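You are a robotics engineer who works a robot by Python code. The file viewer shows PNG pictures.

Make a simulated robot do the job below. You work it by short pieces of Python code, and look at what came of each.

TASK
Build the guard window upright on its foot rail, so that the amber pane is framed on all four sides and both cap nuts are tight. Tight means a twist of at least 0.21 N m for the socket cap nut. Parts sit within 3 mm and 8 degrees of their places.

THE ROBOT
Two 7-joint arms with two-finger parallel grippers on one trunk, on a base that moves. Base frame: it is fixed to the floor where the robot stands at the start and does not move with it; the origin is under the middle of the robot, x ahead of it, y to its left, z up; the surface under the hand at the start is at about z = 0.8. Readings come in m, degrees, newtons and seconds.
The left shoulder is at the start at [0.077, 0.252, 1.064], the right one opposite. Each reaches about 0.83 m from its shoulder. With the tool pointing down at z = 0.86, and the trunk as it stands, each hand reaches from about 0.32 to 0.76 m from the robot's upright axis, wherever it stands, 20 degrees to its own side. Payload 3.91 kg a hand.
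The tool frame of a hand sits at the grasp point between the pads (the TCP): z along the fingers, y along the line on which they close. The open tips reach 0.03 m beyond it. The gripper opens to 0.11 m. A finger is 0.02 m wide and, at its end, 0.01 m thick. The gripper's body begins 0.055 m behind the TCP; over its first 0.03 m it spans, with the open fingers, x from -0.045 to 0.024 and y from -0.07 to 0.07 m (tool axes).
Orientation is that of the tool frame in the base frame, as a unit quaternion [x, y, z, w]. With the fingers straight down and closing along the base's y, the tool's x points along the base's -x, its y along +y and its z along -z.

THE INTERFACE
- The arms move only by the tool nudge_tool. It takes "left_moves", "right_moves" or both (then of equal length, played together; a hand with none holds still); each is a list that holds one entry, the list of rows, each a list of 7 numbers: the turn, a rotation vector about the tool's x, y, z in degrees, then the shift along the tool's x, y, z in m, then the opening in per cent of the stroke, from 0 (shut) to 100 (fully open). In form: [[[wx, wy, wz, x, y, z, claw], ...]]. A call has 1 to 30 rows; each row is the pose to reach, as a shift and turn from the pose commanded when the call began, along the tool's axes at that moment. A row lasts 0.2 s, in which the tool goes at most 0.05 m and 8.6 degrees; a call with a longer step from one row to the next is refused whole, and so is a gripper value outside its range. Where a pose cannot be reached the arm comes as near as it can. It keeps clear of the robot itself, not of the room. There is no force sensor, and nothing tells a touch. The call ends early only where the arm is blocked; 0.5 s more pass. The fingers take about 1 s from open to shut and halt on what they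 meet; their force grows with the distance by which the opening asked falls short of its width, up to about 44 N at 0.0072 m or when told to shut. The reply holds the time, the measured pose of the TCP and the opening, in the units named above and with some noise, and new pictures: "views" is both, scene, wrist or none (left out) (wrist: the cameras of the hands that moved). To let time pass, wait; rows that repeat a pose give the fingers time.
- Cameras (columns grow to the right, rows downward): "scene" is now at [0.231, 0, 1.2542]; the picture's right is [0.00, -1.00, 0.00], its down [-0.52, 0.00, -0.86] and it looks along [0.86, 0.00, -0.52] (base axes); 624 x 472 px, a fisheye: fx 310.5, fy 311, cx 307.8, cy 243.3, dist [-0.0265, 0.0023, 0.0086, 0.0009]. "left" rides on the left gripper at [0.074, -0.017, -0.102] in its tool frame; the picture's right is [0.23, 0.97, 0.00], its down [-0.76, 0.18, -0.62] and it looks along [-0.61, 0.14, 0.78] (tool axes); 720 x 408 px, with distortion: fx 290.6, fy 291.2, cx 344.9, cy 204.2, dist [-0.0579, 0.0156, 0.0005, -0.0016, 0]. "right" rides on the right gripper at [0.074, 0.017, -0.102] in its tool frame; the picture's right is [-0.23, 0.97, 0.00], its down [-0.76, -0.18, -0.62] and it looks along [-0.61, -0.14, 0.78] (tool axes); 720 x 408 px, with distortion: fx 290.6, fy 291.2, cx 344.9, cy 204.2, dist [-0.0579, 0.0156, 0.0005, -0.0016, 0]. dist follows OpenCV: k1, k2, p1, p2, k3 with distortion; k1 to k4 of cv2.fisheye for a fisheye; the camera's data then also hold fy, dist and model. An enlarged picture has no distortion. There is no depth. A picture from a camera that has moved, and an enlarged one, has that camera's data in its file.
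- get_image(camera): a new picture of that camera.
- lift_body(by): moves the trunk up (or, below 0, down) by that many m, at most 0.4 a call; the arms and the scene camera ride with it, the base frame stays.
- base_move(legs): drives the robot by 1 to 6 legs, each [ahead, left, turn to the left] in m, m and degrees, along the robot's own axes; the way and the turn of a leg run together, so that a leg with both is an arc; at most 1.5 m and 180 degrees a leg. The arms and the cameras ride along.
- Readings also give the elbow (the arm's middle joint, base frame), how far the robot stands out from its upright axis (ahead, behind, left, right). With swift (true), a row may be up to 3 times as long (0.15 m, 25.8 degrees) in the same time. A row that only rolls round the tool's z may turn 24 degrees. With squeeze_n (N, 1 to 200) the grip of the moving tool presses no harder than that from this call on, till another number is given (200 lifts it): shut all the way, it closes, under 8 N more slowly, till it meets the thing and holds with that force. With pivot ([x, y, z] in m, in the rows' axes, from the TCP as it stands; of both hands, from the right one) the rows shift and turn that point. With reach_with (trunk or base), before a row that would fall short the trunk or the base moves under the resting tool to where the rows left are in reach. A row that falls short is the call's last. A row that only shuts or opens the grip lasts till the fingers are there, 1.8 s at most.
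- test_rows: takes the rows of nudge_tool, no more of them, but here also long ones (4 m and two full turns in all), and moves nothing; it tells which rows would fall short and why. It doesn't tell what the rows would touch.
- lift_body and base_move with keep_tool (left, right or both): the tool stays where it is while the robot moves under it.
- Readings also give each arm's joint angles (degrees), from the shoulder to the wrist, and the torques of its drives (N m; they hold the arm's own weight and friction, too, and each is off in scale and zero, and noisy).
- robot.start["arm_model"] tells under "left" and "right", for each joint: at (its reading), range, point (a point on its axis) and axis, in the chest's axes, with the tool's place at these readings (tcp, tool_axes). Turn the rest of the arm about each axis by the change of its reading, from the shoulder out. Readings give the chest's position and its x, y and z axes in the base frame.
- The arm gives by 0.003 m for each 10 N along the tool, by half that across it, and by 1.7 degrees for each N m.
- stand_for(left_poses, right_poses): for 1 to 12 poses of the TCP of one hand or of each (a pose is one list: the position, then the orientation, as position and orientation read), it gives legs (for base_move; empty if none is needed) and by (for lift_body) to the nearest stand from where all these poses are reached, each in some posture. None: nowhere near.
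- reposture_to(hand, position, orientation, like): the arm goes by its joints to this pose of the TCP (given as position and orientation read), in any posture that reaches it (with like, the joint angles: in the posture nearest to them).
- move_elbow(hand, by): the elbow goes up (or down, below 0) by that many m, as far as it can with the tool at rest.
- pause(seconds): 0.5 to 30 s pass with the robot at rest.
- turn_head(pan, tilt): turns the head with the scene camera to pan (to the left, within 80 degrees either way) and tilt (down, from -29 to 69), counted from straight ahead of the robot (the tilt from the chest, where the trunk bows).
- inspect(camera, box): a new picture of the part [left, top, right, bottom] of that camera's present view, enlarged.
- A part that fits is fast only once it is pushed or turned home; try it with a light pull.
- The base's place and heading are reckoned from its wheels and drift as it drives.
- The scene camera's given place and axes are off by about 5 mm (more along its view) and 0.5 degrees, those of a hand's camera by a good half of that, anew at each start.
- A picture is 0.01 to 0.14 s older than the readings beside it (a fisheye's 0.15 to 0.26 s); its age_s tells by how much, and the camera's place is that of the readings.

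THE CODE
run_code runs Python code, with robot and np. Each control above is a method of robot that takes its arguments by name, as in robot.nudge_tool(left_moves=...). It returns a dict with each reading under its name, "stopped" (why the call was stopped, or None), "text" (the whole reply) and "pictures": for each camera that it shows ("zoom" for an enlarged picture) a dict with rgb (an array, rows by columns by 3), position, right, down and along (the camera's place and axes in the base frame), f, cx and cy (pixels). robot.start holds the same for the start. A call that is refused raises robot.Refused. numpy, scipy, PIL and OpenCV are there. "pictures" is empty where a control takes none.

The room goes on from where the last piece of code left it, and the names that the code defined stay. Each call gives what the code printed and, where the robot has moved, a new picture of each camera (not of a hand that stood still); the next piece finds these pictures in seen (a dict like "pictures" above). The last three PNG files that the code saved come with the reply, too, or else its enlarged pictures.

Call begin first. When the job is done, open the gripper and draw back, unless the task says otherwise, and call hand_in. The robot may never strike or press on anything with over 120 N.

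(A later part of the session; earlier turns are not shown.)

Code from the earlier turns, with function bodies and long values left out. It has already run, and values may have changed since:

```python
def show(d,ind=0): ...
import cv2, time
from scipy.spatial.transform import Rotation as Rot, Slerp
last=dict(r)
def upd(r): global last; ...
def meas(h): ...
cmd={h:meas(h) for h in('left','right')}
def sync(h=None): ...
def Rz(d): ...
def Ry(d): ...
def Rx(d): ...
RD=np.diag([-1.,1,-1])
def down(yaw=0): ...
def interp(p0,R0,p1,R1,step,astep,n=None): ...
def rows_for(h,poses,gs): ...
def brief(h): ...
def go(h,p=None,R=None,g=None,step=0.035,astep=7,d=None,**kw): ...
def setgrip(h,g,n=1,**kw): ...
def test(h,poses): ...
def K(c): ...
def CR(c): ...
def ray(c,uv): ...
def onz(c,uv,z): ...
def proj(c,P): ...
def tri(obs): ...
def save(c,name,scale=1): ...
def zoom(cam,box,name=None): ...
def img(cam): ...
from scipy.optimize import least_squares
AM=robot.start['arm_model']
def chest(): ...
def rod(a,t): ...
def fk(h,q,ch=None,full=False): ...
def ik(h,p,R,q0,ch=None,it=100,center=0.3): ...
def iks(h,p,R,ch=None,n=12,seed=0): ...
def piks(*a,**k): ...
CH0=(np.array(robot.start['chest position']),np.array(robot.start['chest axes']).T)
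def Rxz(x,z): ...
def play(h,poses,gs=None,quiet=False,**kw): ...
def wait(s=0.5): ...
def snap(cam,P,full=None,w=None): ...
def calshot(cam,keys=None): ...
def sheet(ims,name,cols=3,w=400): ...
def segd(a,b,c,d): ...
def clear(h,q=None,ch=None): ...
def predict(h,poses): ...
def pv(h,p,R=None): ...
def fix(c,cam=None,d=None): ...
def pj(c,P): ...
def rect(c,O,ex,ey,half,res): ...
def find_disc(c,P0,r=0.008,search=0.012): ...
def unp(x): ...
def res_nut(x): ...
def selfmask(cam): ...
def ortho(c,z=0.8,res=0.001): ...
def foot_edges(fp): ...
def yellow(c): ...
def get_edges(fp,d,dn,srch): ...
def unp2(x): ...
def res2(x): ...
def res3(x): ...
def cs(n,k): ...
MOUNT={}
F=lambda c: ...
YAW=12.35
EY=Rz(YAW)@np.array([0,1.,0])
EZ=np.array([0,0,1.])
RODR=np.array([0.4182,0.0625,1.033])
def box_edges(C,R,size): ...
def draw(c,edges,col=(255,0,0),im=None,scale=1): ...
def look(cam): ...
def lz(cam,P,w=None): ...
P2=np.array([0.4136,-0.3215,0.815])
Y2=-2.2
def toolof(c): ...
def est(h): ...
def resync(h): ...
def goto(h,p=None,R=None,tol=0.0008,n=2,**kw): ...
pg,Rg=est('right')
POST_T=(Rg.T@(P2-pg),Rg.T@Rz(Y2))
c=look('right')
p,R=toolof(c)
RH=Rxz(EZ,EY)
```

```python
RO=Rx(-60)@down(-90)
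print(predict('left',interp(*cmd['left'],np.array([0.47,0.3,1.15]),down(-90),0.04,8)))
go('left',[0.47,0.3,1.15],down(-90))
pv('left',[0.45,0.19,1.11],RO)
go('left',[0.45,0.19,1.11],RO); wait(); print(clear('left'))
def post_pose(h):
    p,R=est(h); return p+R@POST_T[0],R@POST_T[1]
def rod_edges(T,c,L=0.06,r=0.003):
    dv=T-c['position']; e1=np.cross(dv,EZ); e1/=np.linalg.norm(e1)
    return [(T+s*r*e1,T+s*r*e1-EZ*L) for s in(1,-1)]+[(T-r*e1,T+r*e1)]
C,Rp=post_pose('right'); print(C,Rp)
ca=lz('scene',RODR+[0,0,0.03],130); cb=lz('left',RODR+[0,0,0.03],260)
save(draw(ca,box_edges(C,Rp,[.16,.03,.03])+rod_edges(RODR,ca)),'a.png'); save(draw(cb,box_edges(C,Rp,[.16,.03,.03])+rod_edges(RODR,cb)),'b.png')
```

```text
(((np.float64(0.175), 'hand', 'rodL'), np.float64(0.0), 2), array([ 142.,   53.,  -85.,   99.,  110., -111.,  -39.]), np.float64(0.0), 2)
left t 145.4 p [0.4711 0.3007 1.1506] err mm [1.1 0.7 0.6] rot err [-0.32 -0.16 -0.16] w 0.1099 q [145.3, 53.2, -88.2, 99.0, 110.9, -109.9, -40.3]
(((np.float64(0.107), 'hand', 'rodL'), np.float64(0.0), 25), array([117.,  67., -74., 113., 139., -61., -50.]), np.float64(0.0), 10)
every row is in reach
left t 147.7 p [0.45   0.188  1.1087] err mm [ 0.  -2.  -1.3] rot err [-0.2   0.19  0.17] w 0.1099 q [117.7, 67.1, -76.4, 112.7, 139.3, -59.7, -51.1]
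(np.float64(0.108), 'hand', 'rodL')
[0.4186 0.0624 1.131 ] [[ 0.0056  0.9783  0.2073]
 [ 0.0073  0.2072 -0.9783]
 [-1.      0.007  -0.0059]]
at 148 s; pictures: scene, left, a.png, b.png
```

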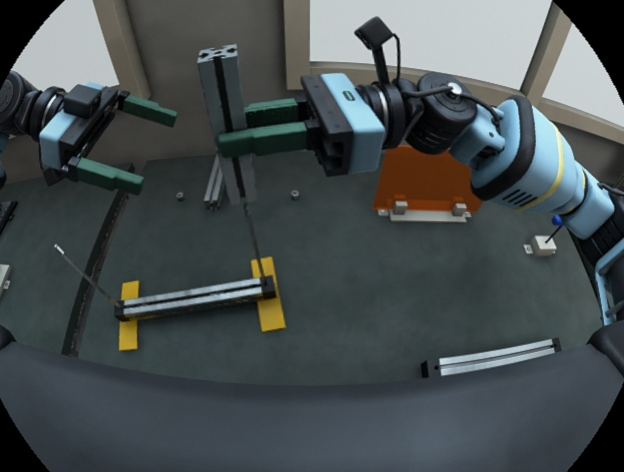

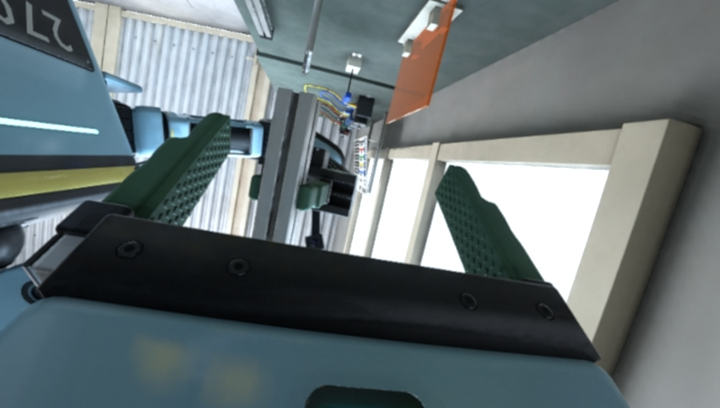

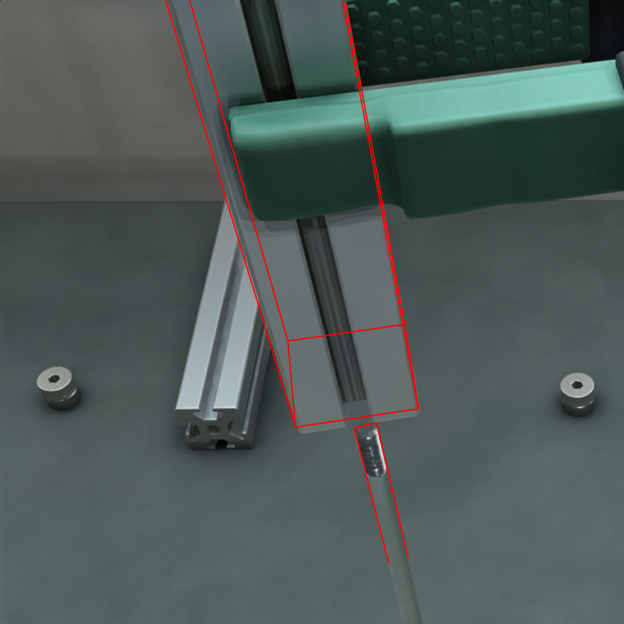

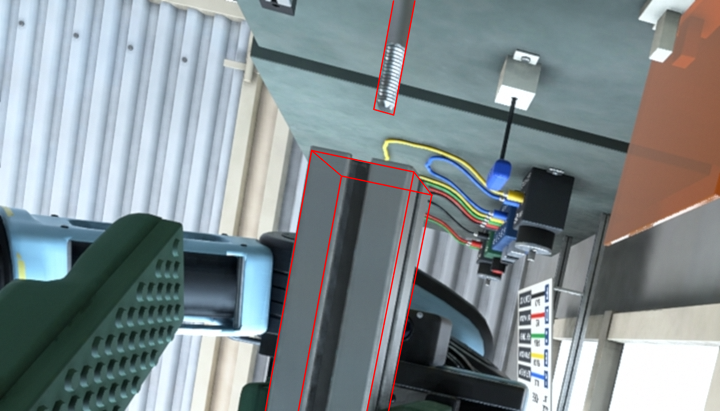

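```python
def edge_meas(c,A,B,srch,sig=1.0,pol=0):
    a,b=pj(c,np.array([A,B])); L=np.linalg.norm(b-a)
    if L<4 or ((np.array([A,B])-c['position'])@c['along']).min()<0.02: return None
    t=(b-a)/L; n=np.array([-t[1],t[0]]); depth=((A+B)/2-c['position'])@c['along']; k=max(2.5,srch*c['f']/depth)
    s=np.linspace(0,1,int(min(max(L,5),60))); o=np.arange(-k-3,k+3.01,0.25)
    U=a+(b-a)*s[:,None,None]+o[None,:,None]*n; H,W=c['rgb'].shape[:2]
    if U.min()<0 or U[...,0].max()>W-1 or U[...,1].max()>H-1: return None
    if 'I' not in c: c['I']=np.sqrt(c['rgb'].astype(np.float32))*16
    v=cv2.remap(c['I'],U[...,0].astype(np.float32),U[...,1].astype(np.float32),cv2.INTER_LINEAR).mean(0)
    from scipy.ndimage import gaussian_filter1d
    g=gaussian_filter1d(v,sig*4,axis=0,order=1)*4; gm=np.linalg.norm(g,axis=1)
    if pol: gm=gm*(np.sign(g.sum(1))==pol)
    sc=gm*np.exp(-0.5*(o/(k*0.9))**2); sc[np.abs(o)>k]=0
    pk=np.where((gm[1:-1]>=gm[:-2])&(gm[1:-1]>gm[2:]))[0]+1
    if not len(pk): return None
    i=pk[sc[pk].argmax()]
    if sc[i]<1.0: return None
    di=0.5*(gm[i-1]-gm[i+1])/(gm[i-1]-2*gm[i]+gm[i+1]-1e-9)
    return (a+b)/2+n*(o[i]+di*0.25),gm[i]
def fit(model,x0,sd,cams,srchs=(0.002,0.001,0.0006),verbose=True):
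    x0=np.array(x0,float); x=x0.copy(); sd=np.array(sd,float)
    for srch in srchs:
        M=[]
        for ci,c in enumerate(cams):
            for j,e in enumerate(model(x,c,ci)):
                if e is None: continue
                m=edge_meas(c,e[0],e[1],srch)
                if m is not None: M.append((ci,j,m[0]))
        def res(x):
            E=[model(x,c,ci) for ci,c in enumerate(cams)]; r=[]
            for ci,j,u in M:
                e=E[ci][j]
                if e is None: r.append(0); continue
                c=cams[ci]; a,b=pj(c,np.array(e[:2])); t=(b-a)/np.linalg.norm(b-a); dep=((e[0]+e[1])/2-c['position'])@c['along']
                r.append((u-a)@[-t[1],t[0]]*dep/c['f']/0.00015)
            return np.r_[r,0.5*(x-x0)/sd]
        s=least_squares(res,x,loss='cauchy' if srch<0.0015 else 'soft_l1',x_scale=sd); x=s.x
    rr=s.fun[:len(M)]*0.15
    if verbose: print('  fit n',[sum(m[0]==i for m in M) for i in range(len(cams))],'med|r| mm',round(float(np.median(np.abs(rr))),3),'inl',round(float(np.mean(np.abs(rr)<0.3)),2))
    return x
def pieces(A,B,n): return [(A+(B-A)*i/n,A+(B-A)*(i+1)/n) for i in range(n)]
WS=0.0068
def post_edges(Bc,R,c,spans,ends=True,ws=None):
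    # Bc: centre of lower end; R: columns ex,ey,up
    ws=ws or WS; out=[]; v=R.T@(c['position']-Bc)
    N=[np.array(n,float) for n in[(1,0,0),(0,1,0),(-1,0,0),(0,-1,0)]]; vis=[(v@n-0.015)/np.linalg.norm(v[:2]) for n in N]
    for i,n in enumerate(N):
        t=N[(i+1)%4]; L=[(0.015*(n+t),(vis[i]>0)!=(vis[(i+1)%4]>0))]+[(0.015*n+s*ws/2*t,vis[i]>0.6) for s in(1,-1)]
        for P,ok in L:
            for z0,z1 in spans:
                out+=[e if ok else None for e in pieces(Bc+R@(P+[0,0,z0]),Bc+R@(P+[0,0,z1]),max(1,int((z1-z0)/0.012)))]
        if ends:
            for s in(1,-1): out.append((Bc+R@(0.015*n+s*0.005*t),Bc+R@(0.015*n+s*0.014*t)) if vis[i]>0.4 else None)
    return out
def cyl_edges(T,c,z0,z1,r,ax=EZ,n=3):
    dv=T-c['position']; e1=np.cross(dv,ax); e1/=np.linalg.norm(e1)
    return [e for s in(1,-1) for e in pieces(T+s*r*e1+ax*z0,T+s*r*e1+ax*z1,n)]
def vview(c,T,edges=(),half=(0.03,0.035),res=0.00012,col=(255,0,0)):
    dv=T-c['position']; e1=np.cross(dv,EZ); e1/=np.linalg.norm(e1)
    im,_=rect(c,T,e1,-EZ,half,res); n=np.cross(e1,EZ); im=im.copy()
    for e in edges:
        if e is None: continue
        P=np.array(e[:2])-c['position']; P=c['position']+P*((dv@n)/(P@n))[:,None]-T
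        u=np.c_[(P@e1+half[0])/res,(-P[:,2]+half[1])/res]; u=u[0]+(u[1]-u[0])*np.array([[0.2],[0.8]])
        cv2.polylines(im,[np.round(u*16).astype(np.int32)],False,col,1,cv2.LINE_AA,4)
    return im
def RB(x): return Rot.from_rotvec([x[0],x[1],0]).as_matrix()@Rz(YAW+np.degrees(x[2]))
def meas_post(T,B0,cams,ang0=(0,0,0),spans=((0.002,0.06),)):
    mp=lambda x,c,ci: post_edges(x[:3],RB(x[3:6]),c,spans,ws=x[6])
    xp=fit(mp,np.r_[B0,ang0,WS],[.003]*3+[.02]*3+[.001],cams)
    mr=lambda x,c,ci: cyl_edges(np.r_[x[:2],T[2]],c,-0.045,-0.008,x[2],n=4)
    xr=fit(mr,np.r_[T[:2],0.003],[.003,.003,.0002],cams)
    print('post bottom',xp[:3],'angles',np.degrees(xp[3:6]),'slot',xp[6],'rod',xr,'=> post-rod mm',(xp[:2]-xr[:2])*1e3,'gap',(xp[2]-T[2])*1e3)
    save(np.hstack([vview(c,T+[0,0,0.005],mp(xp,c,0)+mr(xr,c,0)) for c in cams]),'a.png')
    return xp,xr
xp,xr=meas_post(RODR,C+Rp[:,0]*0.08,[ca,cb])
```

```text
fit n [18, 18] med|r| mm 0.04 inl 0.86
  fit n [8, 4] med|r| mm 0.037 inl 0.83
post bottom [0.4185 0.0623 1.0494] angles [ 0.3348 -0.0345 -0.6961] slot 0.005871223037879336 rod [0.4182 0.0627 0.003 ] => post-rod mm [ 0.2328 -0.3777] gap 16.390170810993922
at 148 s; pictures: a.png
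```

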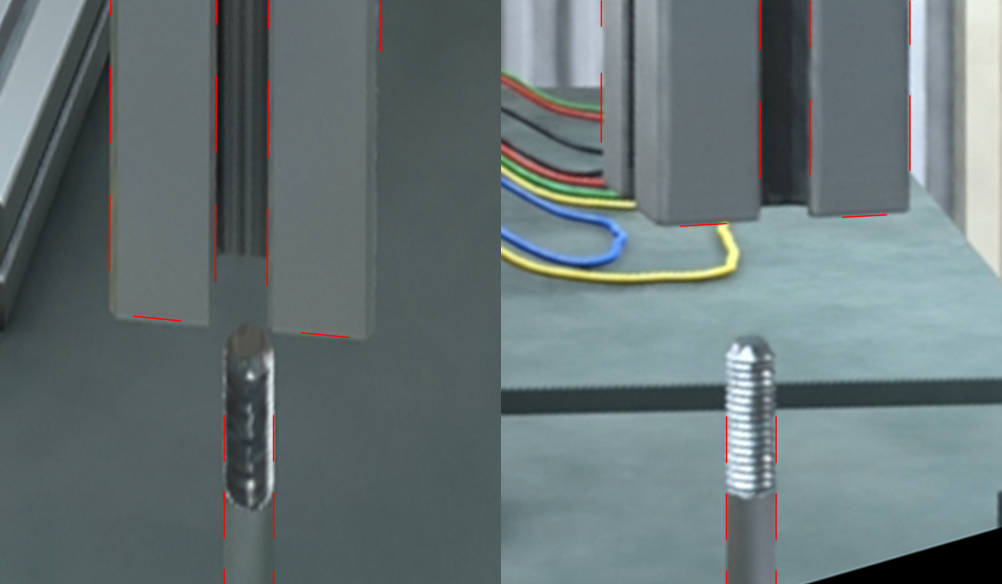

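```python
def adjust(h,dp=(0,0,0),rv=(0,0,0),about=None,**kw):
    p,R=cmd[h]; dR=Rot.from_rotvec(np.array(rv,float)).as_matrix(); about=p if about is None else np.array(about)
    kw.setdefault('step',0.006); kw.setdefault('quiet',True)
    r=go(h,about+dR@(p-about)+np.array(dp),dR@R,**kw); wait(0.6); return r
setgrip('right',0,squeeze_n=14,quiet=True)
adjust('right',np.r_[xr[:2]-xp[:2],-0.012],-xp[3:6],about=xp[:3])
def two(T,obs,dz=0.015,ws=110,wo=200): return [lz('scene',T+[0,0,dz],ws),lz(obs,T+[0,0,dz],wo)]
xp,xr=meas_post(RODR,np.r_[xr[:2],xp[2]-0.012],two(RODR,'left')); brief('right')
```

```text
fit n [17, 15] med|r| mm 0.079 inl 0.84
  fit n [8, 4] med|r| mm 0.04 inl 1.0
post bottom [0.4187 0.062  1.0374] angles [-0.2743 -0.1559  0.4943] slot 0.005784186151117537 rod [0.4183 0.0627 0.0029] => post-rod mm [ 0.4298 -0.6254] gap 4.353129219083707
right t 150.0 p [0.4225 0.0426 1.1184] err mm [-0.7 -0.5 -1. ] rot err [-0.25  0.    0.35] w 0.0295 q [104.7, 35.6, -75.3, 110.5, -25.4, 31.8, -69.3]
at 150 s; pictures: scene, right, a.png
```

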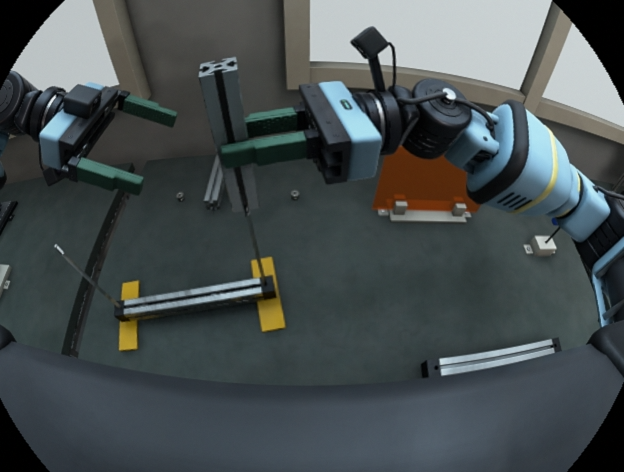

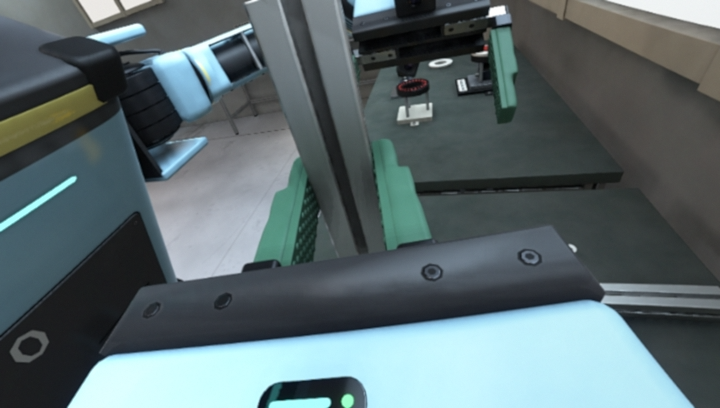

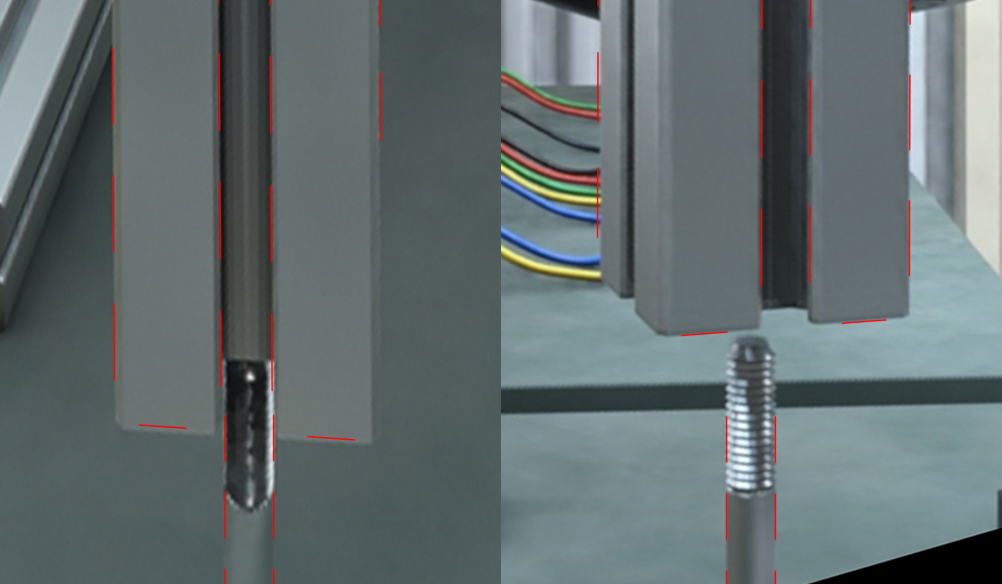

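```python
WS=0.0058
adjust('right',np.r_[xr[:2]-xp[:2],-0.002],[np.radians(.15),np.radians(.1),0],about=xp[:3])
xp,xr=meas_post(RODR,np.r_[xr[:2],xp[2]-0.002],two(RODR,'left')); print(last['right_joint torques'])
if np.linalg.norm(xp[:2]-xr[:2])<0.0007:
    adjust('right',np.r_[xr[:2]-xp[:2],-0.008],step=0.002)
    xp,xr=meas_post(RODR,np.r_[xr[:2],xp[2]-0.008],two(RODR,'left')); brief('right'); print(last['right_joint torques'])
```

```text
fit n [17, 16] med|r| mm 0.05 inl 0.91
  fit n [8, 4] med|r| mm 0.041 inl 1.0
post bottom [0.4188 0.0631 1.035 ] angles [-0.2762 -0.085   0.775 ] slot 0.0058439641878887 rod [0.4183 0.0627 0.0029] => post-rod mm [0.4611 0.4161] gap 1.9879603232715315
[24.49, 1.02, 12.75, 0.95, 0.67, -0.4, -0.18]
  fit n [17, 18] med|r| mm 0.072 inl 0.91
  fit n [7, 4] med|r| mm 0.073 inl 0.91
post bottom [0.4181 0.0618 1.0274] angles [-0.0671 -0.1829  0.4357] slot 0.005787471139199497 rod [0.418  0.0629 0.0025] => post-rod mm [ 0.1336 -1.0985] gap -5.633854663976923
right t 152.9 p [0.4227 0.0429 1.1101] err mm [ 0.3 -0.2  0.7] rot err [-0.22 -0.14  0.53] w 0.0295 q [103.1, 35.7, -75.2, 110.7, -25.8, 31.9, -70.5]
[23.86, 1.23, 13.08, 0.84, 0.7, -0.36, -0.15]
at 153 s; pictures: scene, right, a.png
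```

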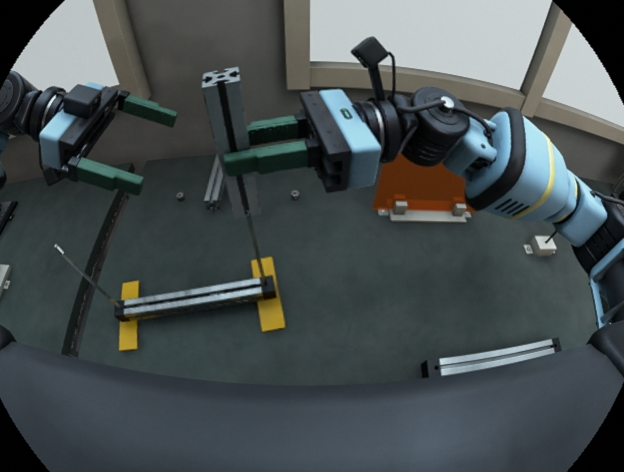

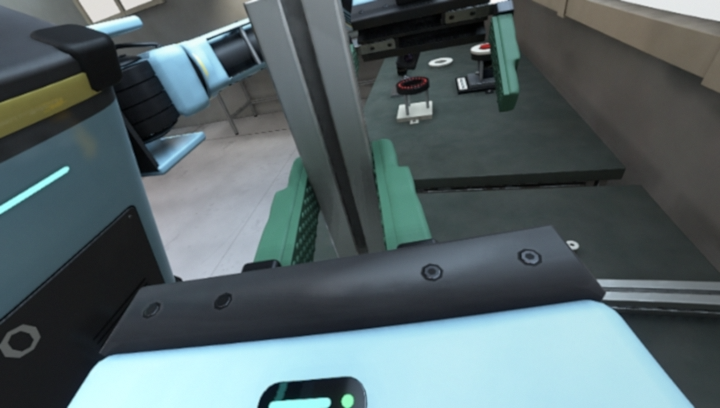

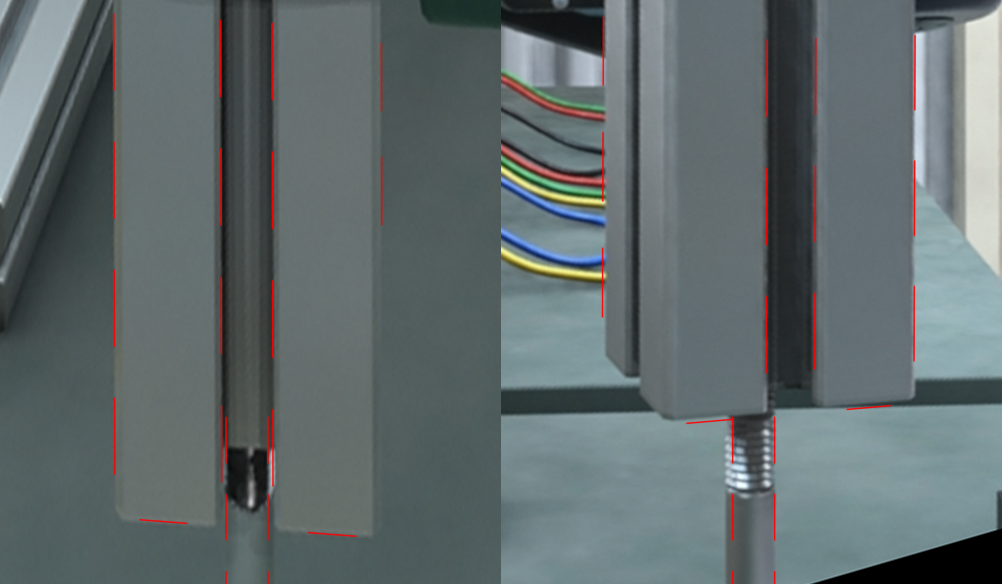

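```python
pe,Re=est('right'); print(pe); 
pref=pe+np.r_[0,0.0005,0]; Rref=Rz(-0.4)@Re; zoff=pe[2]-xp[2]
ref_img=img('right')['rgb'].astype(float)
def slide(h,pref,Rref,zs,step=0.005):
    for z in zs:
        pe,Re=est(h); dp=np.r_[0.7*(pref[:2]-pe[:2]),z-pe[2]]; rv=0.5*Rot.from_matrix(Rref@Re.T).as_rotvec()
        r=adjust(h,dp,rv,step=step)
        pe,Re=est(h); print('z',round(z,4),'err',np.round((pe-np.r_[pref[:2],z])*1e3,1),np.round(np.degrees(Rot.from_matrix(Re@Rref.T).as_rotvec()),2),last[h+'_joint torques'],'elbow',last[h+'_elbow'])
        if r.get('bad') or pe[2]-z>0.003: print('halt'); return False
    return True
slide('right',pref,Rref,[pe[2]-0.015,pe[2]-0.04,pe[2]-0.07,pe[2]-0.10])
```

```text
[0.4224 0.0431 1.1099]
z 1.0949 err [-0.9 -0.5  0.2] [-0.24  0.05 -0.13] [23.83, 0.9, 12.69, 1.31, 0.71, -0.4, -0.13] elbow [0.346, -0.4231, 1.0553]
z 1.0699 err [ 0.4 -0.7 -0.7] [ 0.18 -0.03 -0.29] [24.25, 1.0, 12.75, 2.26, 0.66, -0.33, -0.15] elbow [0.3387, -0.421, 1.0352]
z 1.0399 err [ 0.6  0.1 -0.6] [0.17 0.05 0.4 ] [23.84, 0.44, 12.36, 3.21, 0.68, -0.39, -0.17] elbow [0.3319, -0.4185, 1.0177]
z 1.0099 err [-0.4  0.9  1.1] [ 0.07  0.01 -0.11] [23.36, 0.77, 12.38, 3.46, 0.73, -0.24, -0.13] elbow [0.327, -0.4181, 1.0025]
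at 161 s; pictures: scene, right
```

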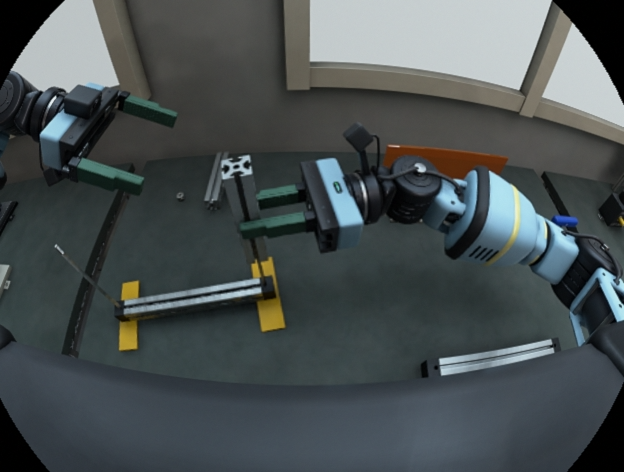

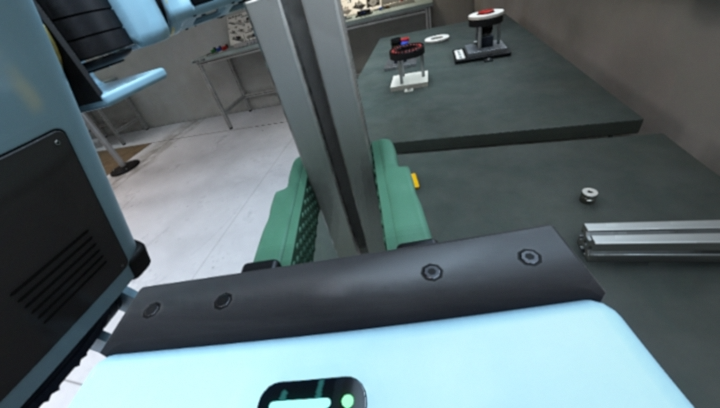

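```python
slide('right',pref,Rref,[0.98,0.95,0.923])
c=lz('scene',[0.418,0.0625,0.845],60); save(c,'b.png')
mp=lambda x,c,ci: post_edges(np.r_[RODR[:2],x[0]]+EY*x[1],Rz(YAW+np.degrees(x[2])),c,((0.002,0.03),))
xx=fit(mp,[0.8405,0,0],[.003,.001,.02],[c]); print(xx)
save(draw(c,[e for e in mp(xx,c,0) if e is not None]),'b.png')
```

```text
z 0.98 err [0.7 0.2 0.5] [ 0.02  0.02 -0.21] [23.0, 1.23, 11.96, 3.98, 0.79, -0.18, -0.13] elbow [0.3209, -0.4179, 0.9843]
z 0.95 err [-0.6 -1.   1. ] [0.15 0.   0.13] [22.66, 0.76, 11.01, 5.63, 0.81, 0.21, -0.13] elbow [0.3114, -0.4084, 0.9653]
z 0.923 err [-0.5 -0.5 -1.3] [0.11 0.11 0.27] [22.0, -0.03, 10.94, 5.58, 0.78, -0.18, -0.15] elbow [0.3034, -0.4012, 0.9511]
  fit n [9] med|r| mm 0.229 inl 0.67
[ 0.838 -0.    -0.008]
at 168 s; pictures: scene, right, b.png
```

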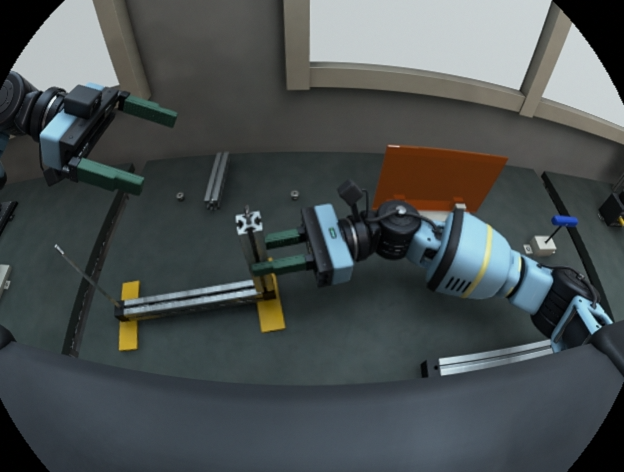

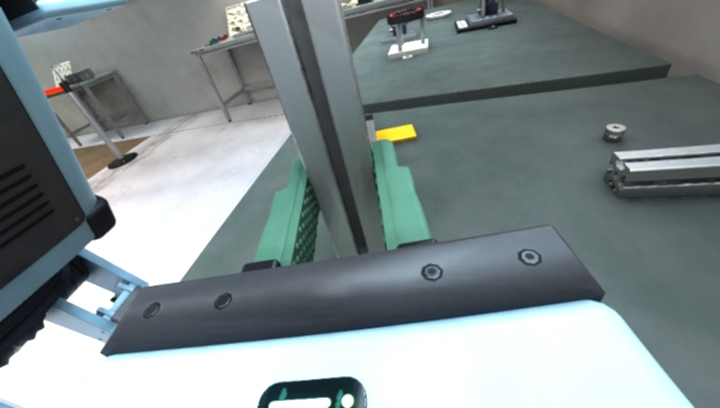

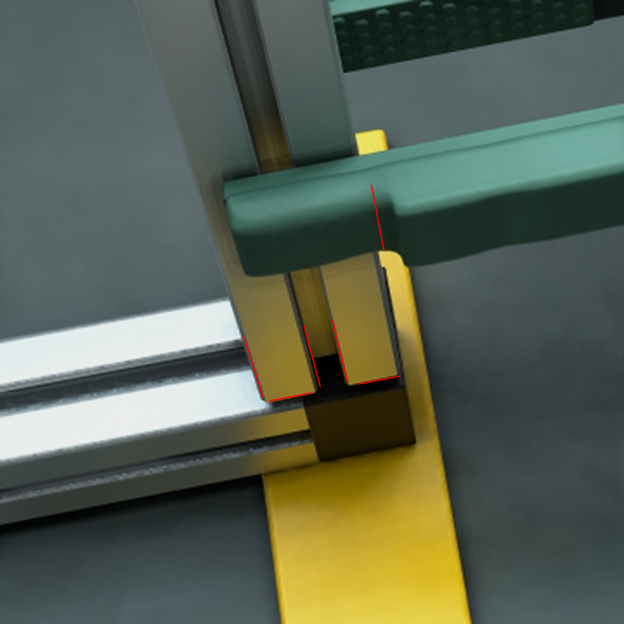

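```python
adjust('right',[0,0,-0.0045],step=0.0015); print(est('right')[0],last['right_joint torques'])
setgrip('right',40,n=3,quiet=True); setgrip('right',60,n=2,quiet=True)
resync('right'); go('right',d=-EY*0.06,step=0.015); go('right',d=-EY*0.04+[0,0,0.15]); wait()
c=lz('scene',[0.418,0.0625,0.93],130); save(c,'a.png')
c=lz('left',[0.418,0.0625,1.0],160); save(c,'b.png')
```

```text
[0.4214 0.044  0.9183] [22.82, 1.41, 11.96, 3.99, 0.9, -0.38, -0.18]
right t 172.6 p [ 0.4351 -0.0154  0.9161] err mm [-0.8  0.7 -1.9] rot err [-0.08 -0.02  0.06] w 0.0659 q [78.4, 39.1, -73.3, 98.6, -26.8, 46.4, -96.1]
right t 174.0 p [ 0.4441 -0.053   1.0664] err mm [-0.4  2.2 -1.6] rot err [-0.03  0.04  0.24] w 0.0659 q [93.1, 47.4, -68.6, 108.5, -22.8, 46.2, -78.7]
at 174 s; pictures: scene, right, a.png, b.png
```

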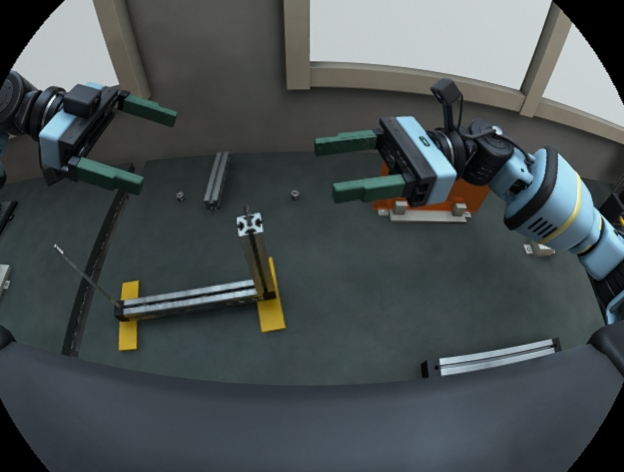

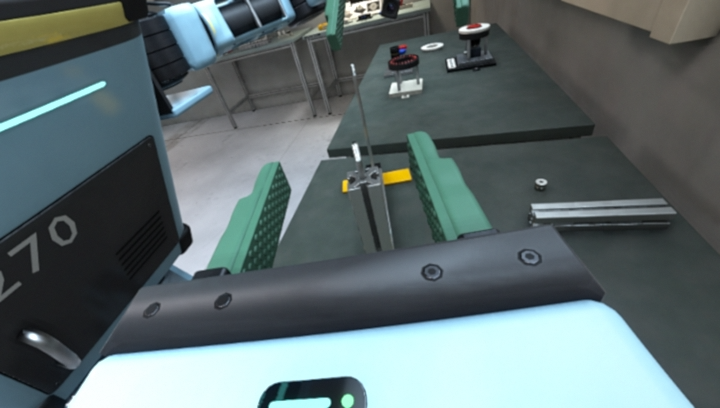

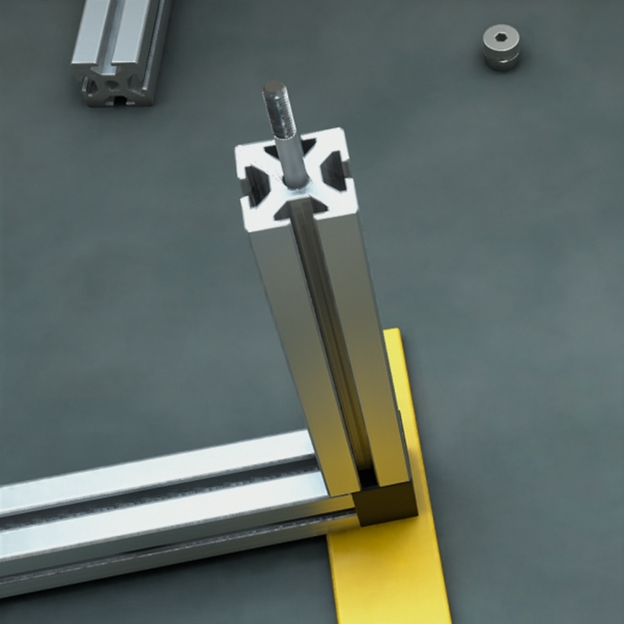

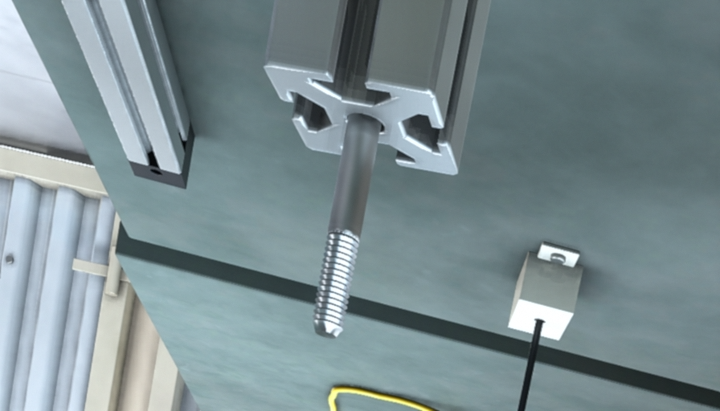

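```python
P1=np.array([0.6898,0.1954,0.815]); Y1=1.4
def family(h,p,R,q0,ch=None):
    # walk the self-motion manifold
    rg=np.array(AM[h]['range']); q,e,m=ik(h,np.array(p),R,q0,ch); out=[]
    if e>0.002: return out
    for s in(1,-1):
        qq=q.copy(); prev=None
        for k in range(40):
            P,Rt,pts,axs=fk(h,qq,ch,True); J=np.r_[np.cross(axs,P-pts).T,0.3*axs.T]; n=np.linalg.svd(J)[2][-1]
            n=n*(s*np.sign(n[2]) if prev is None else np.sign(n@prev)); prev=n
            qq,e,m=ik(h,np.array(p),R,qq+n*8,ch,it=5,center=0)
            if m<3 or e>0.002: break
            out.append((clear(h,qq,ch),np.round(qq),np.round(fk(h,qq,ch,True)[2][3],2)))
    return out
CH2=chest()
for nm,ch in(('low',CH0),('now',CH2)):
  for xg in(0.69,0.655):
    for tilt in(0,15):
      for sh in((0,0),(0.06,0),(0,0.12),(0.06,0.12)):
        f=family('left',[xg,0.195,0.836],Rz(Y1)@Ry(-tilt)@RD,[120,25,-90,55,85,-90,30],(ch[0]+[*sh,0],ch[1]))
        print(nm,xg,tilt,sh,max(f,key=lambda a:a[0]) if f else None)
```

```text
low 0.69 0 (0, 0) ((np.float64(0.065), 'upper', 'rodL'), array([  98.,  -11.,   15.,   43.,  -19., -108.,   -1.]), array([0.39, 0.19, 0.96]))
low 0.69 0 (0.06, 0) ((np.float64(0.041), 'upper', 'rodL'), array([ 144.,   16., -141.,   71.,  129.,  -60.,   35.]), array([0.45, 0.33, 1.16]))
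low 0.69 0 (0, 0.12) ((np.float64(-0.015), 'upper', 'rodL'), array([107., -19.,  15.,  23., -19., -98.,  14.]), array([0.39, 0.27, 1.01]))
low 0.69 0 (0.06, 0.12) ((np.float64(0.038), 'upper', 'rodL'), array([ 142.,   -1., -143.,   61.,  140.,  -60.,   39.]), array([0.46, 0.35, 1.16]))
low 0.69 15 (0, 0) ((np.float64(0.067), 'fore', 'rodR'), array([  86.,  -12.,    8.,   66.,  -15., -104.,   -1.]), array([0.36, 0.19, 0.9 ]))
low 0.69 15 (0.06, 0) ((np.float64(0.054), 'upper', 'rodL'), array([ 148.,   21., -142.,   86.,  109.,  -45.,   54.]), array([0.43, 0.35, 1.18]))
low 0.69 15 (0, 0.12) ((np.float64(0.04), 'upper', 'rodL'), array([ 140.,   -2., -143.,   56.,  129.,  -51.,   44.]), array([0.4 , 0.34, 1.14]))
low 0.69 15 (0.06, 0.12) ((np.float64(0.058), 'upper', 'rodL'), array([ 147.,    4., -141.,   78.,  117.,  -46.,   60.]), array([0.45, 0.37, 1.18]))
low 0.655 0 (0, 0) ((np.float64(0.044), 'upper', 'rodL'), array([ 140.,   14., -140.,   61.,  132.,  -63.,   30.]), array([0.4 , 0.31, 1.15]))
low 0.655 0 (0.06, 0) ((np.float64(0.052), 'upper', 'rodL'), array([ 147.,   20., -141.,   82.,  125.,  -57.,   41.]), array([0.44, 0.35, 1.18]))
low 0.655 0 (0, 0.12) ((np.float64(0.031), 'upper', 'rodL'), array([ 138.,   -3., -143.,   50.,  141.,  -65.,   34.]), array([0.4 , 0.34, 1.13]))
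low 0.655 0 (0.06, 0.12) ((np.float64(0.056), 'upper', 'rodL'), array([ 147.,    2., -143.,   74.,  137.,  -55.,   45.]), array([0.45, 0.36, 1.18]))
low 0.655 15 (0, 0) ((np.float64(0.066), 'fore', 'rodR'), array([  80.,  -12.,    5.,   78.,  -14., -110.,   -2.]), array([0.34, 0.19, 0.87]))
low 0.655 15 (0.06, 0) ((np.float64(0.064), 'upper', 'rodL'), array([ 152.,   23., -143.,   96.,  103.,  -43.,   62.]), array([0.42, 0.37, 1.2 ]))
low 0.655 15 (0, 0.12) ((np.float64(0.063), 'upper', 'rodL'), array([ 144.,    2., -140.,   70.,  120.,  -48.,   54.]), array([0.4 , 0.37, 1.17]))
low 0.655 15 (0.06, 0.12) ((np.float64(0.071), 'upper', 'rodL'), array([ 150.,    5., -141.,   88.,  112.,  -43.,   68.]), array([0.44, 0.38, 1.2 ]))
now 0.69 0 (0, 0) ((np.float64(0.085), 'fore', 'rodR'), array([ 119.,  -14.,  140.,   29., -136.,  -70.,   -4.]), array([0.39, 0.19, 1.11]))
now 0.69 0 (0.06, 0) ((np.float64(0.078), 'upper', 'rodL'), array([ 132.,   13., -144.,   64.,  131.,  -55.,   32.]), array([0.45, 0.31, 1.18]))
now 0.69 0 (0, 0.12) None
now 0.69 0 (0.06, 0.12) ((np.float64(0.063), 'upper', 'rodL'), array([ 128.,   -2., -142.,   53.,  136.,  -59.,   38.]), array([0.46, 0.34, 1.17]))
now 0.69 15 (0, 0) ((np.float64(0.074), 'upper', 'rodL'), array([ 129.,   12., -142.,   59.,  120.,  -45.,   37.]), array([0.39, 0.3 , 1.17]))
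now 0.69 15 (0.06, 0) ((np.float64(0.085), 'upper', 'rodL'), array([ 135.,   19., -141.,   80.,  104.,  -42.,   55.]), array([0.44, 0.34, 1.2 ]))
now 0.69 15 (0, 0.12) ((np.float64(0.053), 'upper', 'rodL'), array([ 125.,   -3., -142.,   47.,  125.,  -50.,   42.]), array([0.4 , 0.33, 1.15]))
now 0.69 15 (0.06, 0.12) ((np.float64(0.085), 'upper', 'rodL'), array([ 133.,    3., -140.,   71.,  111.,  -44.,   61.]), array([0.45, 0.37, 1.19]))
now 0.655 0 (0, 0) ((np.float64(0.071), 'upper', 'rodL'), array([ 128.,   10., -143.,   53.,  134.,  -60.,   27.]), array([0.4 , 0.29, 1.16]))
now 0.655 0 (0.06, 0) ((np.float64(0.084), 'upper', 'rodL'), array([ 134.,   18., -140.,   76.,  122.,  -53.,   41.]), array([0.44, 0.34, 1.2 ]))
now 0.655 0 (0, 0.12) ((np.float64(0.041), 'upper', 'rodL'), array([ 123.,   -5., -141.,   39.,  136.,  -65.,   32.]), array([0.4 , 0.32, 1.13]))
now 0.655 0 (0.06, 0.12) ((np.float64(0.084), 'upper', 'rodL'), array([ 133.,    1., -143.,   67.,  133.,  -53.,   45.]), array([0.45, 0.36, 1.19]))
now 0.655 15 (0, 0) ((np.float64(0.08), 'fore', 'rodL'), array([ 132.,   17., -140.,   72.,  109.,  -43.,   48.]), array([0.39, 0.33, 1.19]))
now 0.655 15 (0.06, 0) ((np.float64(0.096), 'upper', 'rodL'), array([ 138.,   22., -142.,   90.,   97.,  -40.,   64.]), array([0.43, 0.36, 1.21]))
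now 0.655 15 (0, 0.12) ((np.float64(0.08), 'fore', 'rodL'), array([ 131.,   -1., -143.,   62.,  120.,  -44.,   52.]), array([0.4 , 0.35, 1.18]))
now 0.655 15 (0.06, 0.12) ((np.float64(0.1), 'upper', 'rodL'), array([ 137.,    4., -142.,   82.,  106.,  -41.,   70.]), array([0.45, 0.37, 1.21]))
at 174 s; pictures: none, as the robot has not moved
```

```python
resync('left')
RP1=Rz(Y1)@Ry(-15)@RD
go('left',[0.50,0.27,1.15],down(-60))
print(predict('left',interp(*cmd['left'],np.array([0.61,0.195,1.06]),RP1,0.04,8)))
go('left',[0.61,0.195,1.06],RP1,g=55); print(clear('left'),last['left_elbow'])
r=upd(robot.move_elbow(hand='left',by=0.06)); print(r['text'].split('head pan')[1]); print(clear('left'),last['left_elbow'],last['left_joint angles'])
resync('left')
print(predict('left',interp(*cmd['left'],np.array([0.655,0.195,0.92]),RP1,0.04,8)))
```

```text
left t 177.0 p [0.4998 0.274  1.1523] err mm [-0.2  4.   2.3] rot err [-0.06 -0.1   0.25] w 0.1099 q [145.9, 46.6, -92.5, 92.8, 110.7, -106.7, -10.9]
(((np.float64(0.127), 'upper', 'rodL'), np.float64(0.0), 30), array([136.,  34., -98.,  85.,  93., -85.,  52.]), np.float64(0.0), 12)
left t 179.7 p [0.6093 0.1985 1.0617] err mm [-0.7  3.5  1.7] rot err [-0.08 -0.06  0.09] w 0.0599 q [138.8, 33.9, -101.7, 85.4, 95.6, -82.4, 52.0]
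(np.float64(0.136), 'upper', 'rodL') [0.34, 0.4126, 1.2272]
, tilt: [0.0, 55.0]
(np.float64(0.17), 'upper', 'rodL') [0.3251, 0.3942, 1.2792] [151.3, 29.9, -120.9, 85.4, 108.5, -71.0, 49.4]
(((np.float64(0.092), 'fore', 'rodL'), np.float64(0.0), 27), array([ 133.,   26., -120.,   76.,   98.,  -61.,   49.]), np.float64(0.0), 23)
at 181 s; pictures: scene, right, left
```

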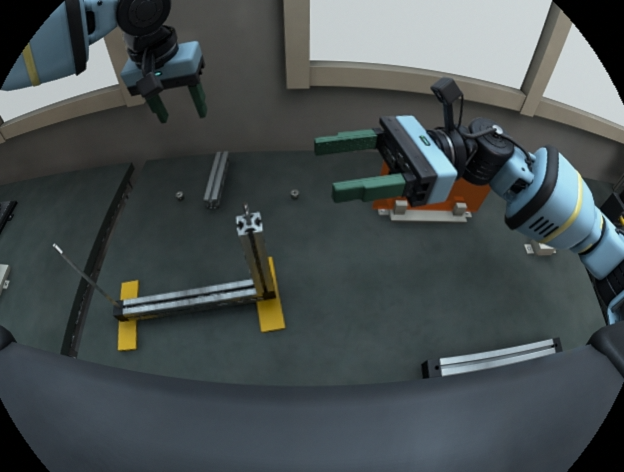

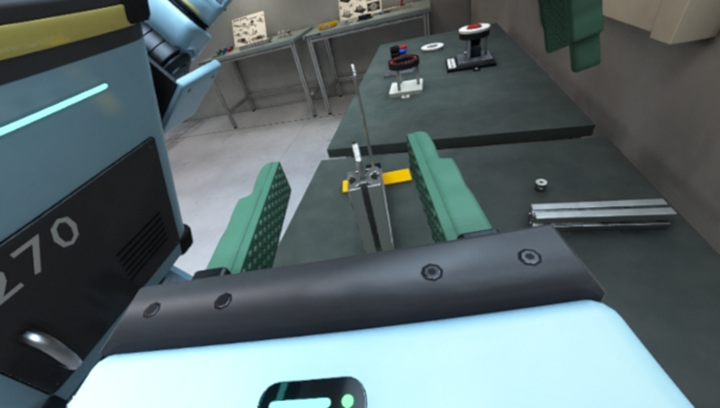

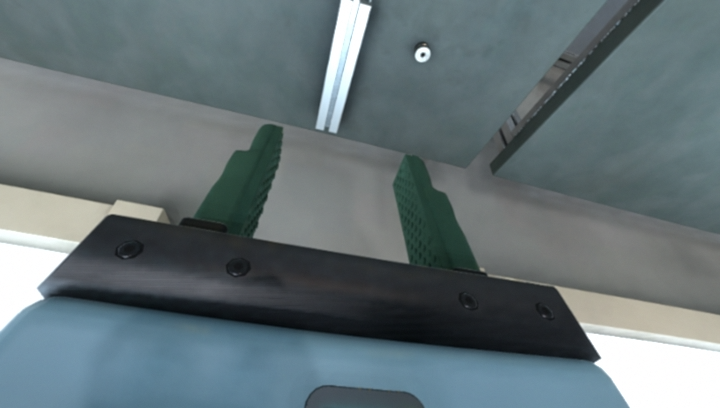

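```python
def safe_down(h,pts,R,minc=0.05):
    for p in pts:
        pr=predict(h,interp(*cmd[h],np.array(p,float),R,0.04,8))
        if pr[0][0][0]<minc+0.015:
            upd(robot.move_elbow(hand=h,by=0.03)); resync(h); pr=predict(h,interp(*cmd[h],np.array(p,float),R,0.04,8))
        if pr[0][0][0]<minc: print('too near',pr); return False
        if not goto(h,p,R,n=0,step=0.02): return False
    return True
safe_down('left',[[0.635,0.195,0.98],[0.65,0.1947,0.92],[0.652,0.1946,0.88]],RP1); print(last['left_elbow'])
c=look('left'); save(draw(c,box_edges(P1,Rz(Y1),[.16,.03,.03]),scale=1.5),'a.png')
```

```text
left at [0.6364 0.1949 0.977 ] err [ 1.4 -0.1 -3. ] [0.22 0.04 0.02] w 0.0599 q [139.2, 28.2, -119.1, 80.8, 100.3, -66.0, 50.4] clear 0.125
left at [0.6473 0.1962 0.9199] err [-2.7  1.5 -0.1] [-0.21  0.15  0.03] w 0.0599 q [133.9, 26.6, -120.9, 77.8, 98.1, -60.8, 50.2] clear 0.092
left at [0.6517 0.1921 0.8782] err [-0.3 -2.5 -1.8] [ 0.26 -0.26  0.06] w 0.0599 q [129.4, 24.5, -122.5, 75.2, 95.6, -56.9, 51.4] clear 0.074
[0.373, 0.3649, 1.174]
at 186 s; pictures: scene, left, a.png
```

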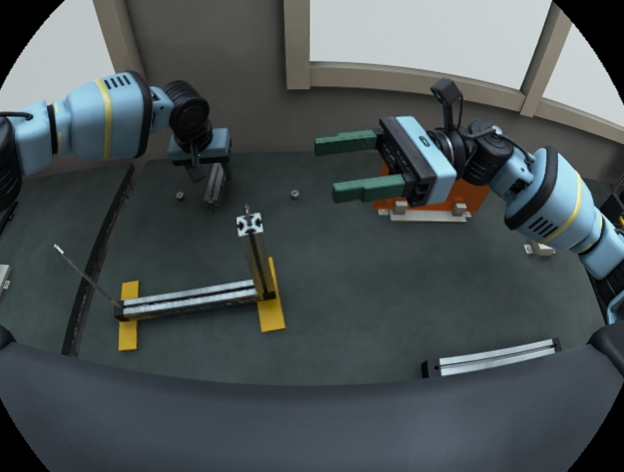

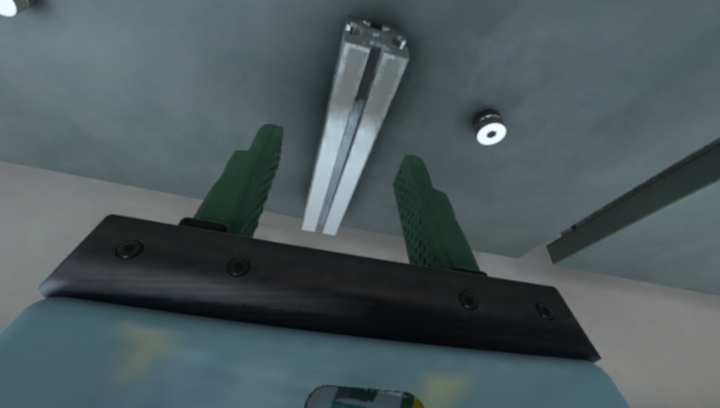

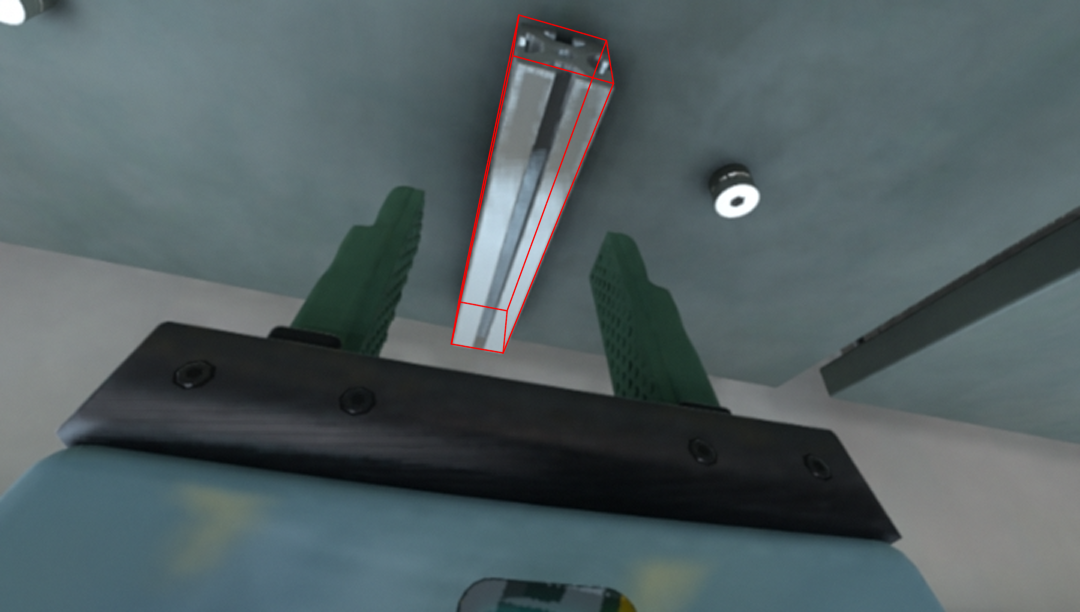

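```python
if safe_down('left',[[0.654,0.1946,0.85]],RP1):
    goto('left',[0.655,0.1946,0.8365],RP1,step=0.007,n=1)
    setgrip('left',0,squeeze_n=15); setgrip('left',0,n=3,squeeze_n=200); wait()
    pg,Rg=est('left'); POST_T=(Rg.T@(P1+[0.001,0,0]-pg),Rg.T@Rz(Y1)); print(POST_T)
    go('left',d=[0,0,0.03],step=0.01); go('left',[0.62,0.21,1.0],step=0.025); print(clear('left')); wait()
    c=look('left'); p,R=toolof(c); save(draw(c,box_edges(p+R@POST_T[0],R@POST_T[1],[.16,.03,.03]),scale=1.2),'a.png')
```

```text
left at [0.6552 0.1955 0.8508] err [1.2 0.9 0.8] [-0.17  0.28 -0.47] w 0.0599 q [129.4, 21.6, -129.7, 72.4, 101.2, -50.5, 48.9] clear 0.07
left at [0.6557 0.1941 0.8355] err [ 0.7 -0.5 -1. ] [ 0.38 -0.06  0.03] w 0.0599 q [126.5, 22.4, -125.9, 72.0, 96.1, -52.3, 50.9] clear 0.055
left t 193.3 p [0.6562 0.1944 0.8349] err mm [ 0.5  0.3 -0.6] rot err [0.   0.12 0.01] w 0.0298 q [126.5, 22.5, -125.9, 72.0, 96.1, -52.3, 50.9]
left t 194.0 p [0.6562 0.1944 0.8349] err mm [ 0.5  0.3 -0.6] rot err [0.   0.12 0.01] w 0.0297 q [126.5, 22.5, -125.9, 72.1, 96.1, -52.3, 50.9]
(array([-0.0285,  0.0002,  0.029 ]), array([[-0.9656,  0.001 , -0.2601],
       [-0.0005,  1.    ,  0.0058],
       [ 0.2601,  0.0057, -0.9656]]))
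left t 195.6 p [0.6567 0.1944 0.8661] err mm [1.  0.3 0.6] rot err [0.   0.25 0.01] w 0.0297 q [129.2, 23.5, -124.2, 73.5, 97.1, -55.4, 50.3]
left t 197.3 p [0.6209 0.2109 1.0017] err mm [0.9 0.9 1.7] rot err [0.   0.25 0.01] w 0.0297 q [142.9, 31.6, -120.0, 85.4, 101.3, -67.3, 50.5]
(np.float64(0.139), 'fore', 'rodL')
at 198 s; pictures: scene, left, a.png
```

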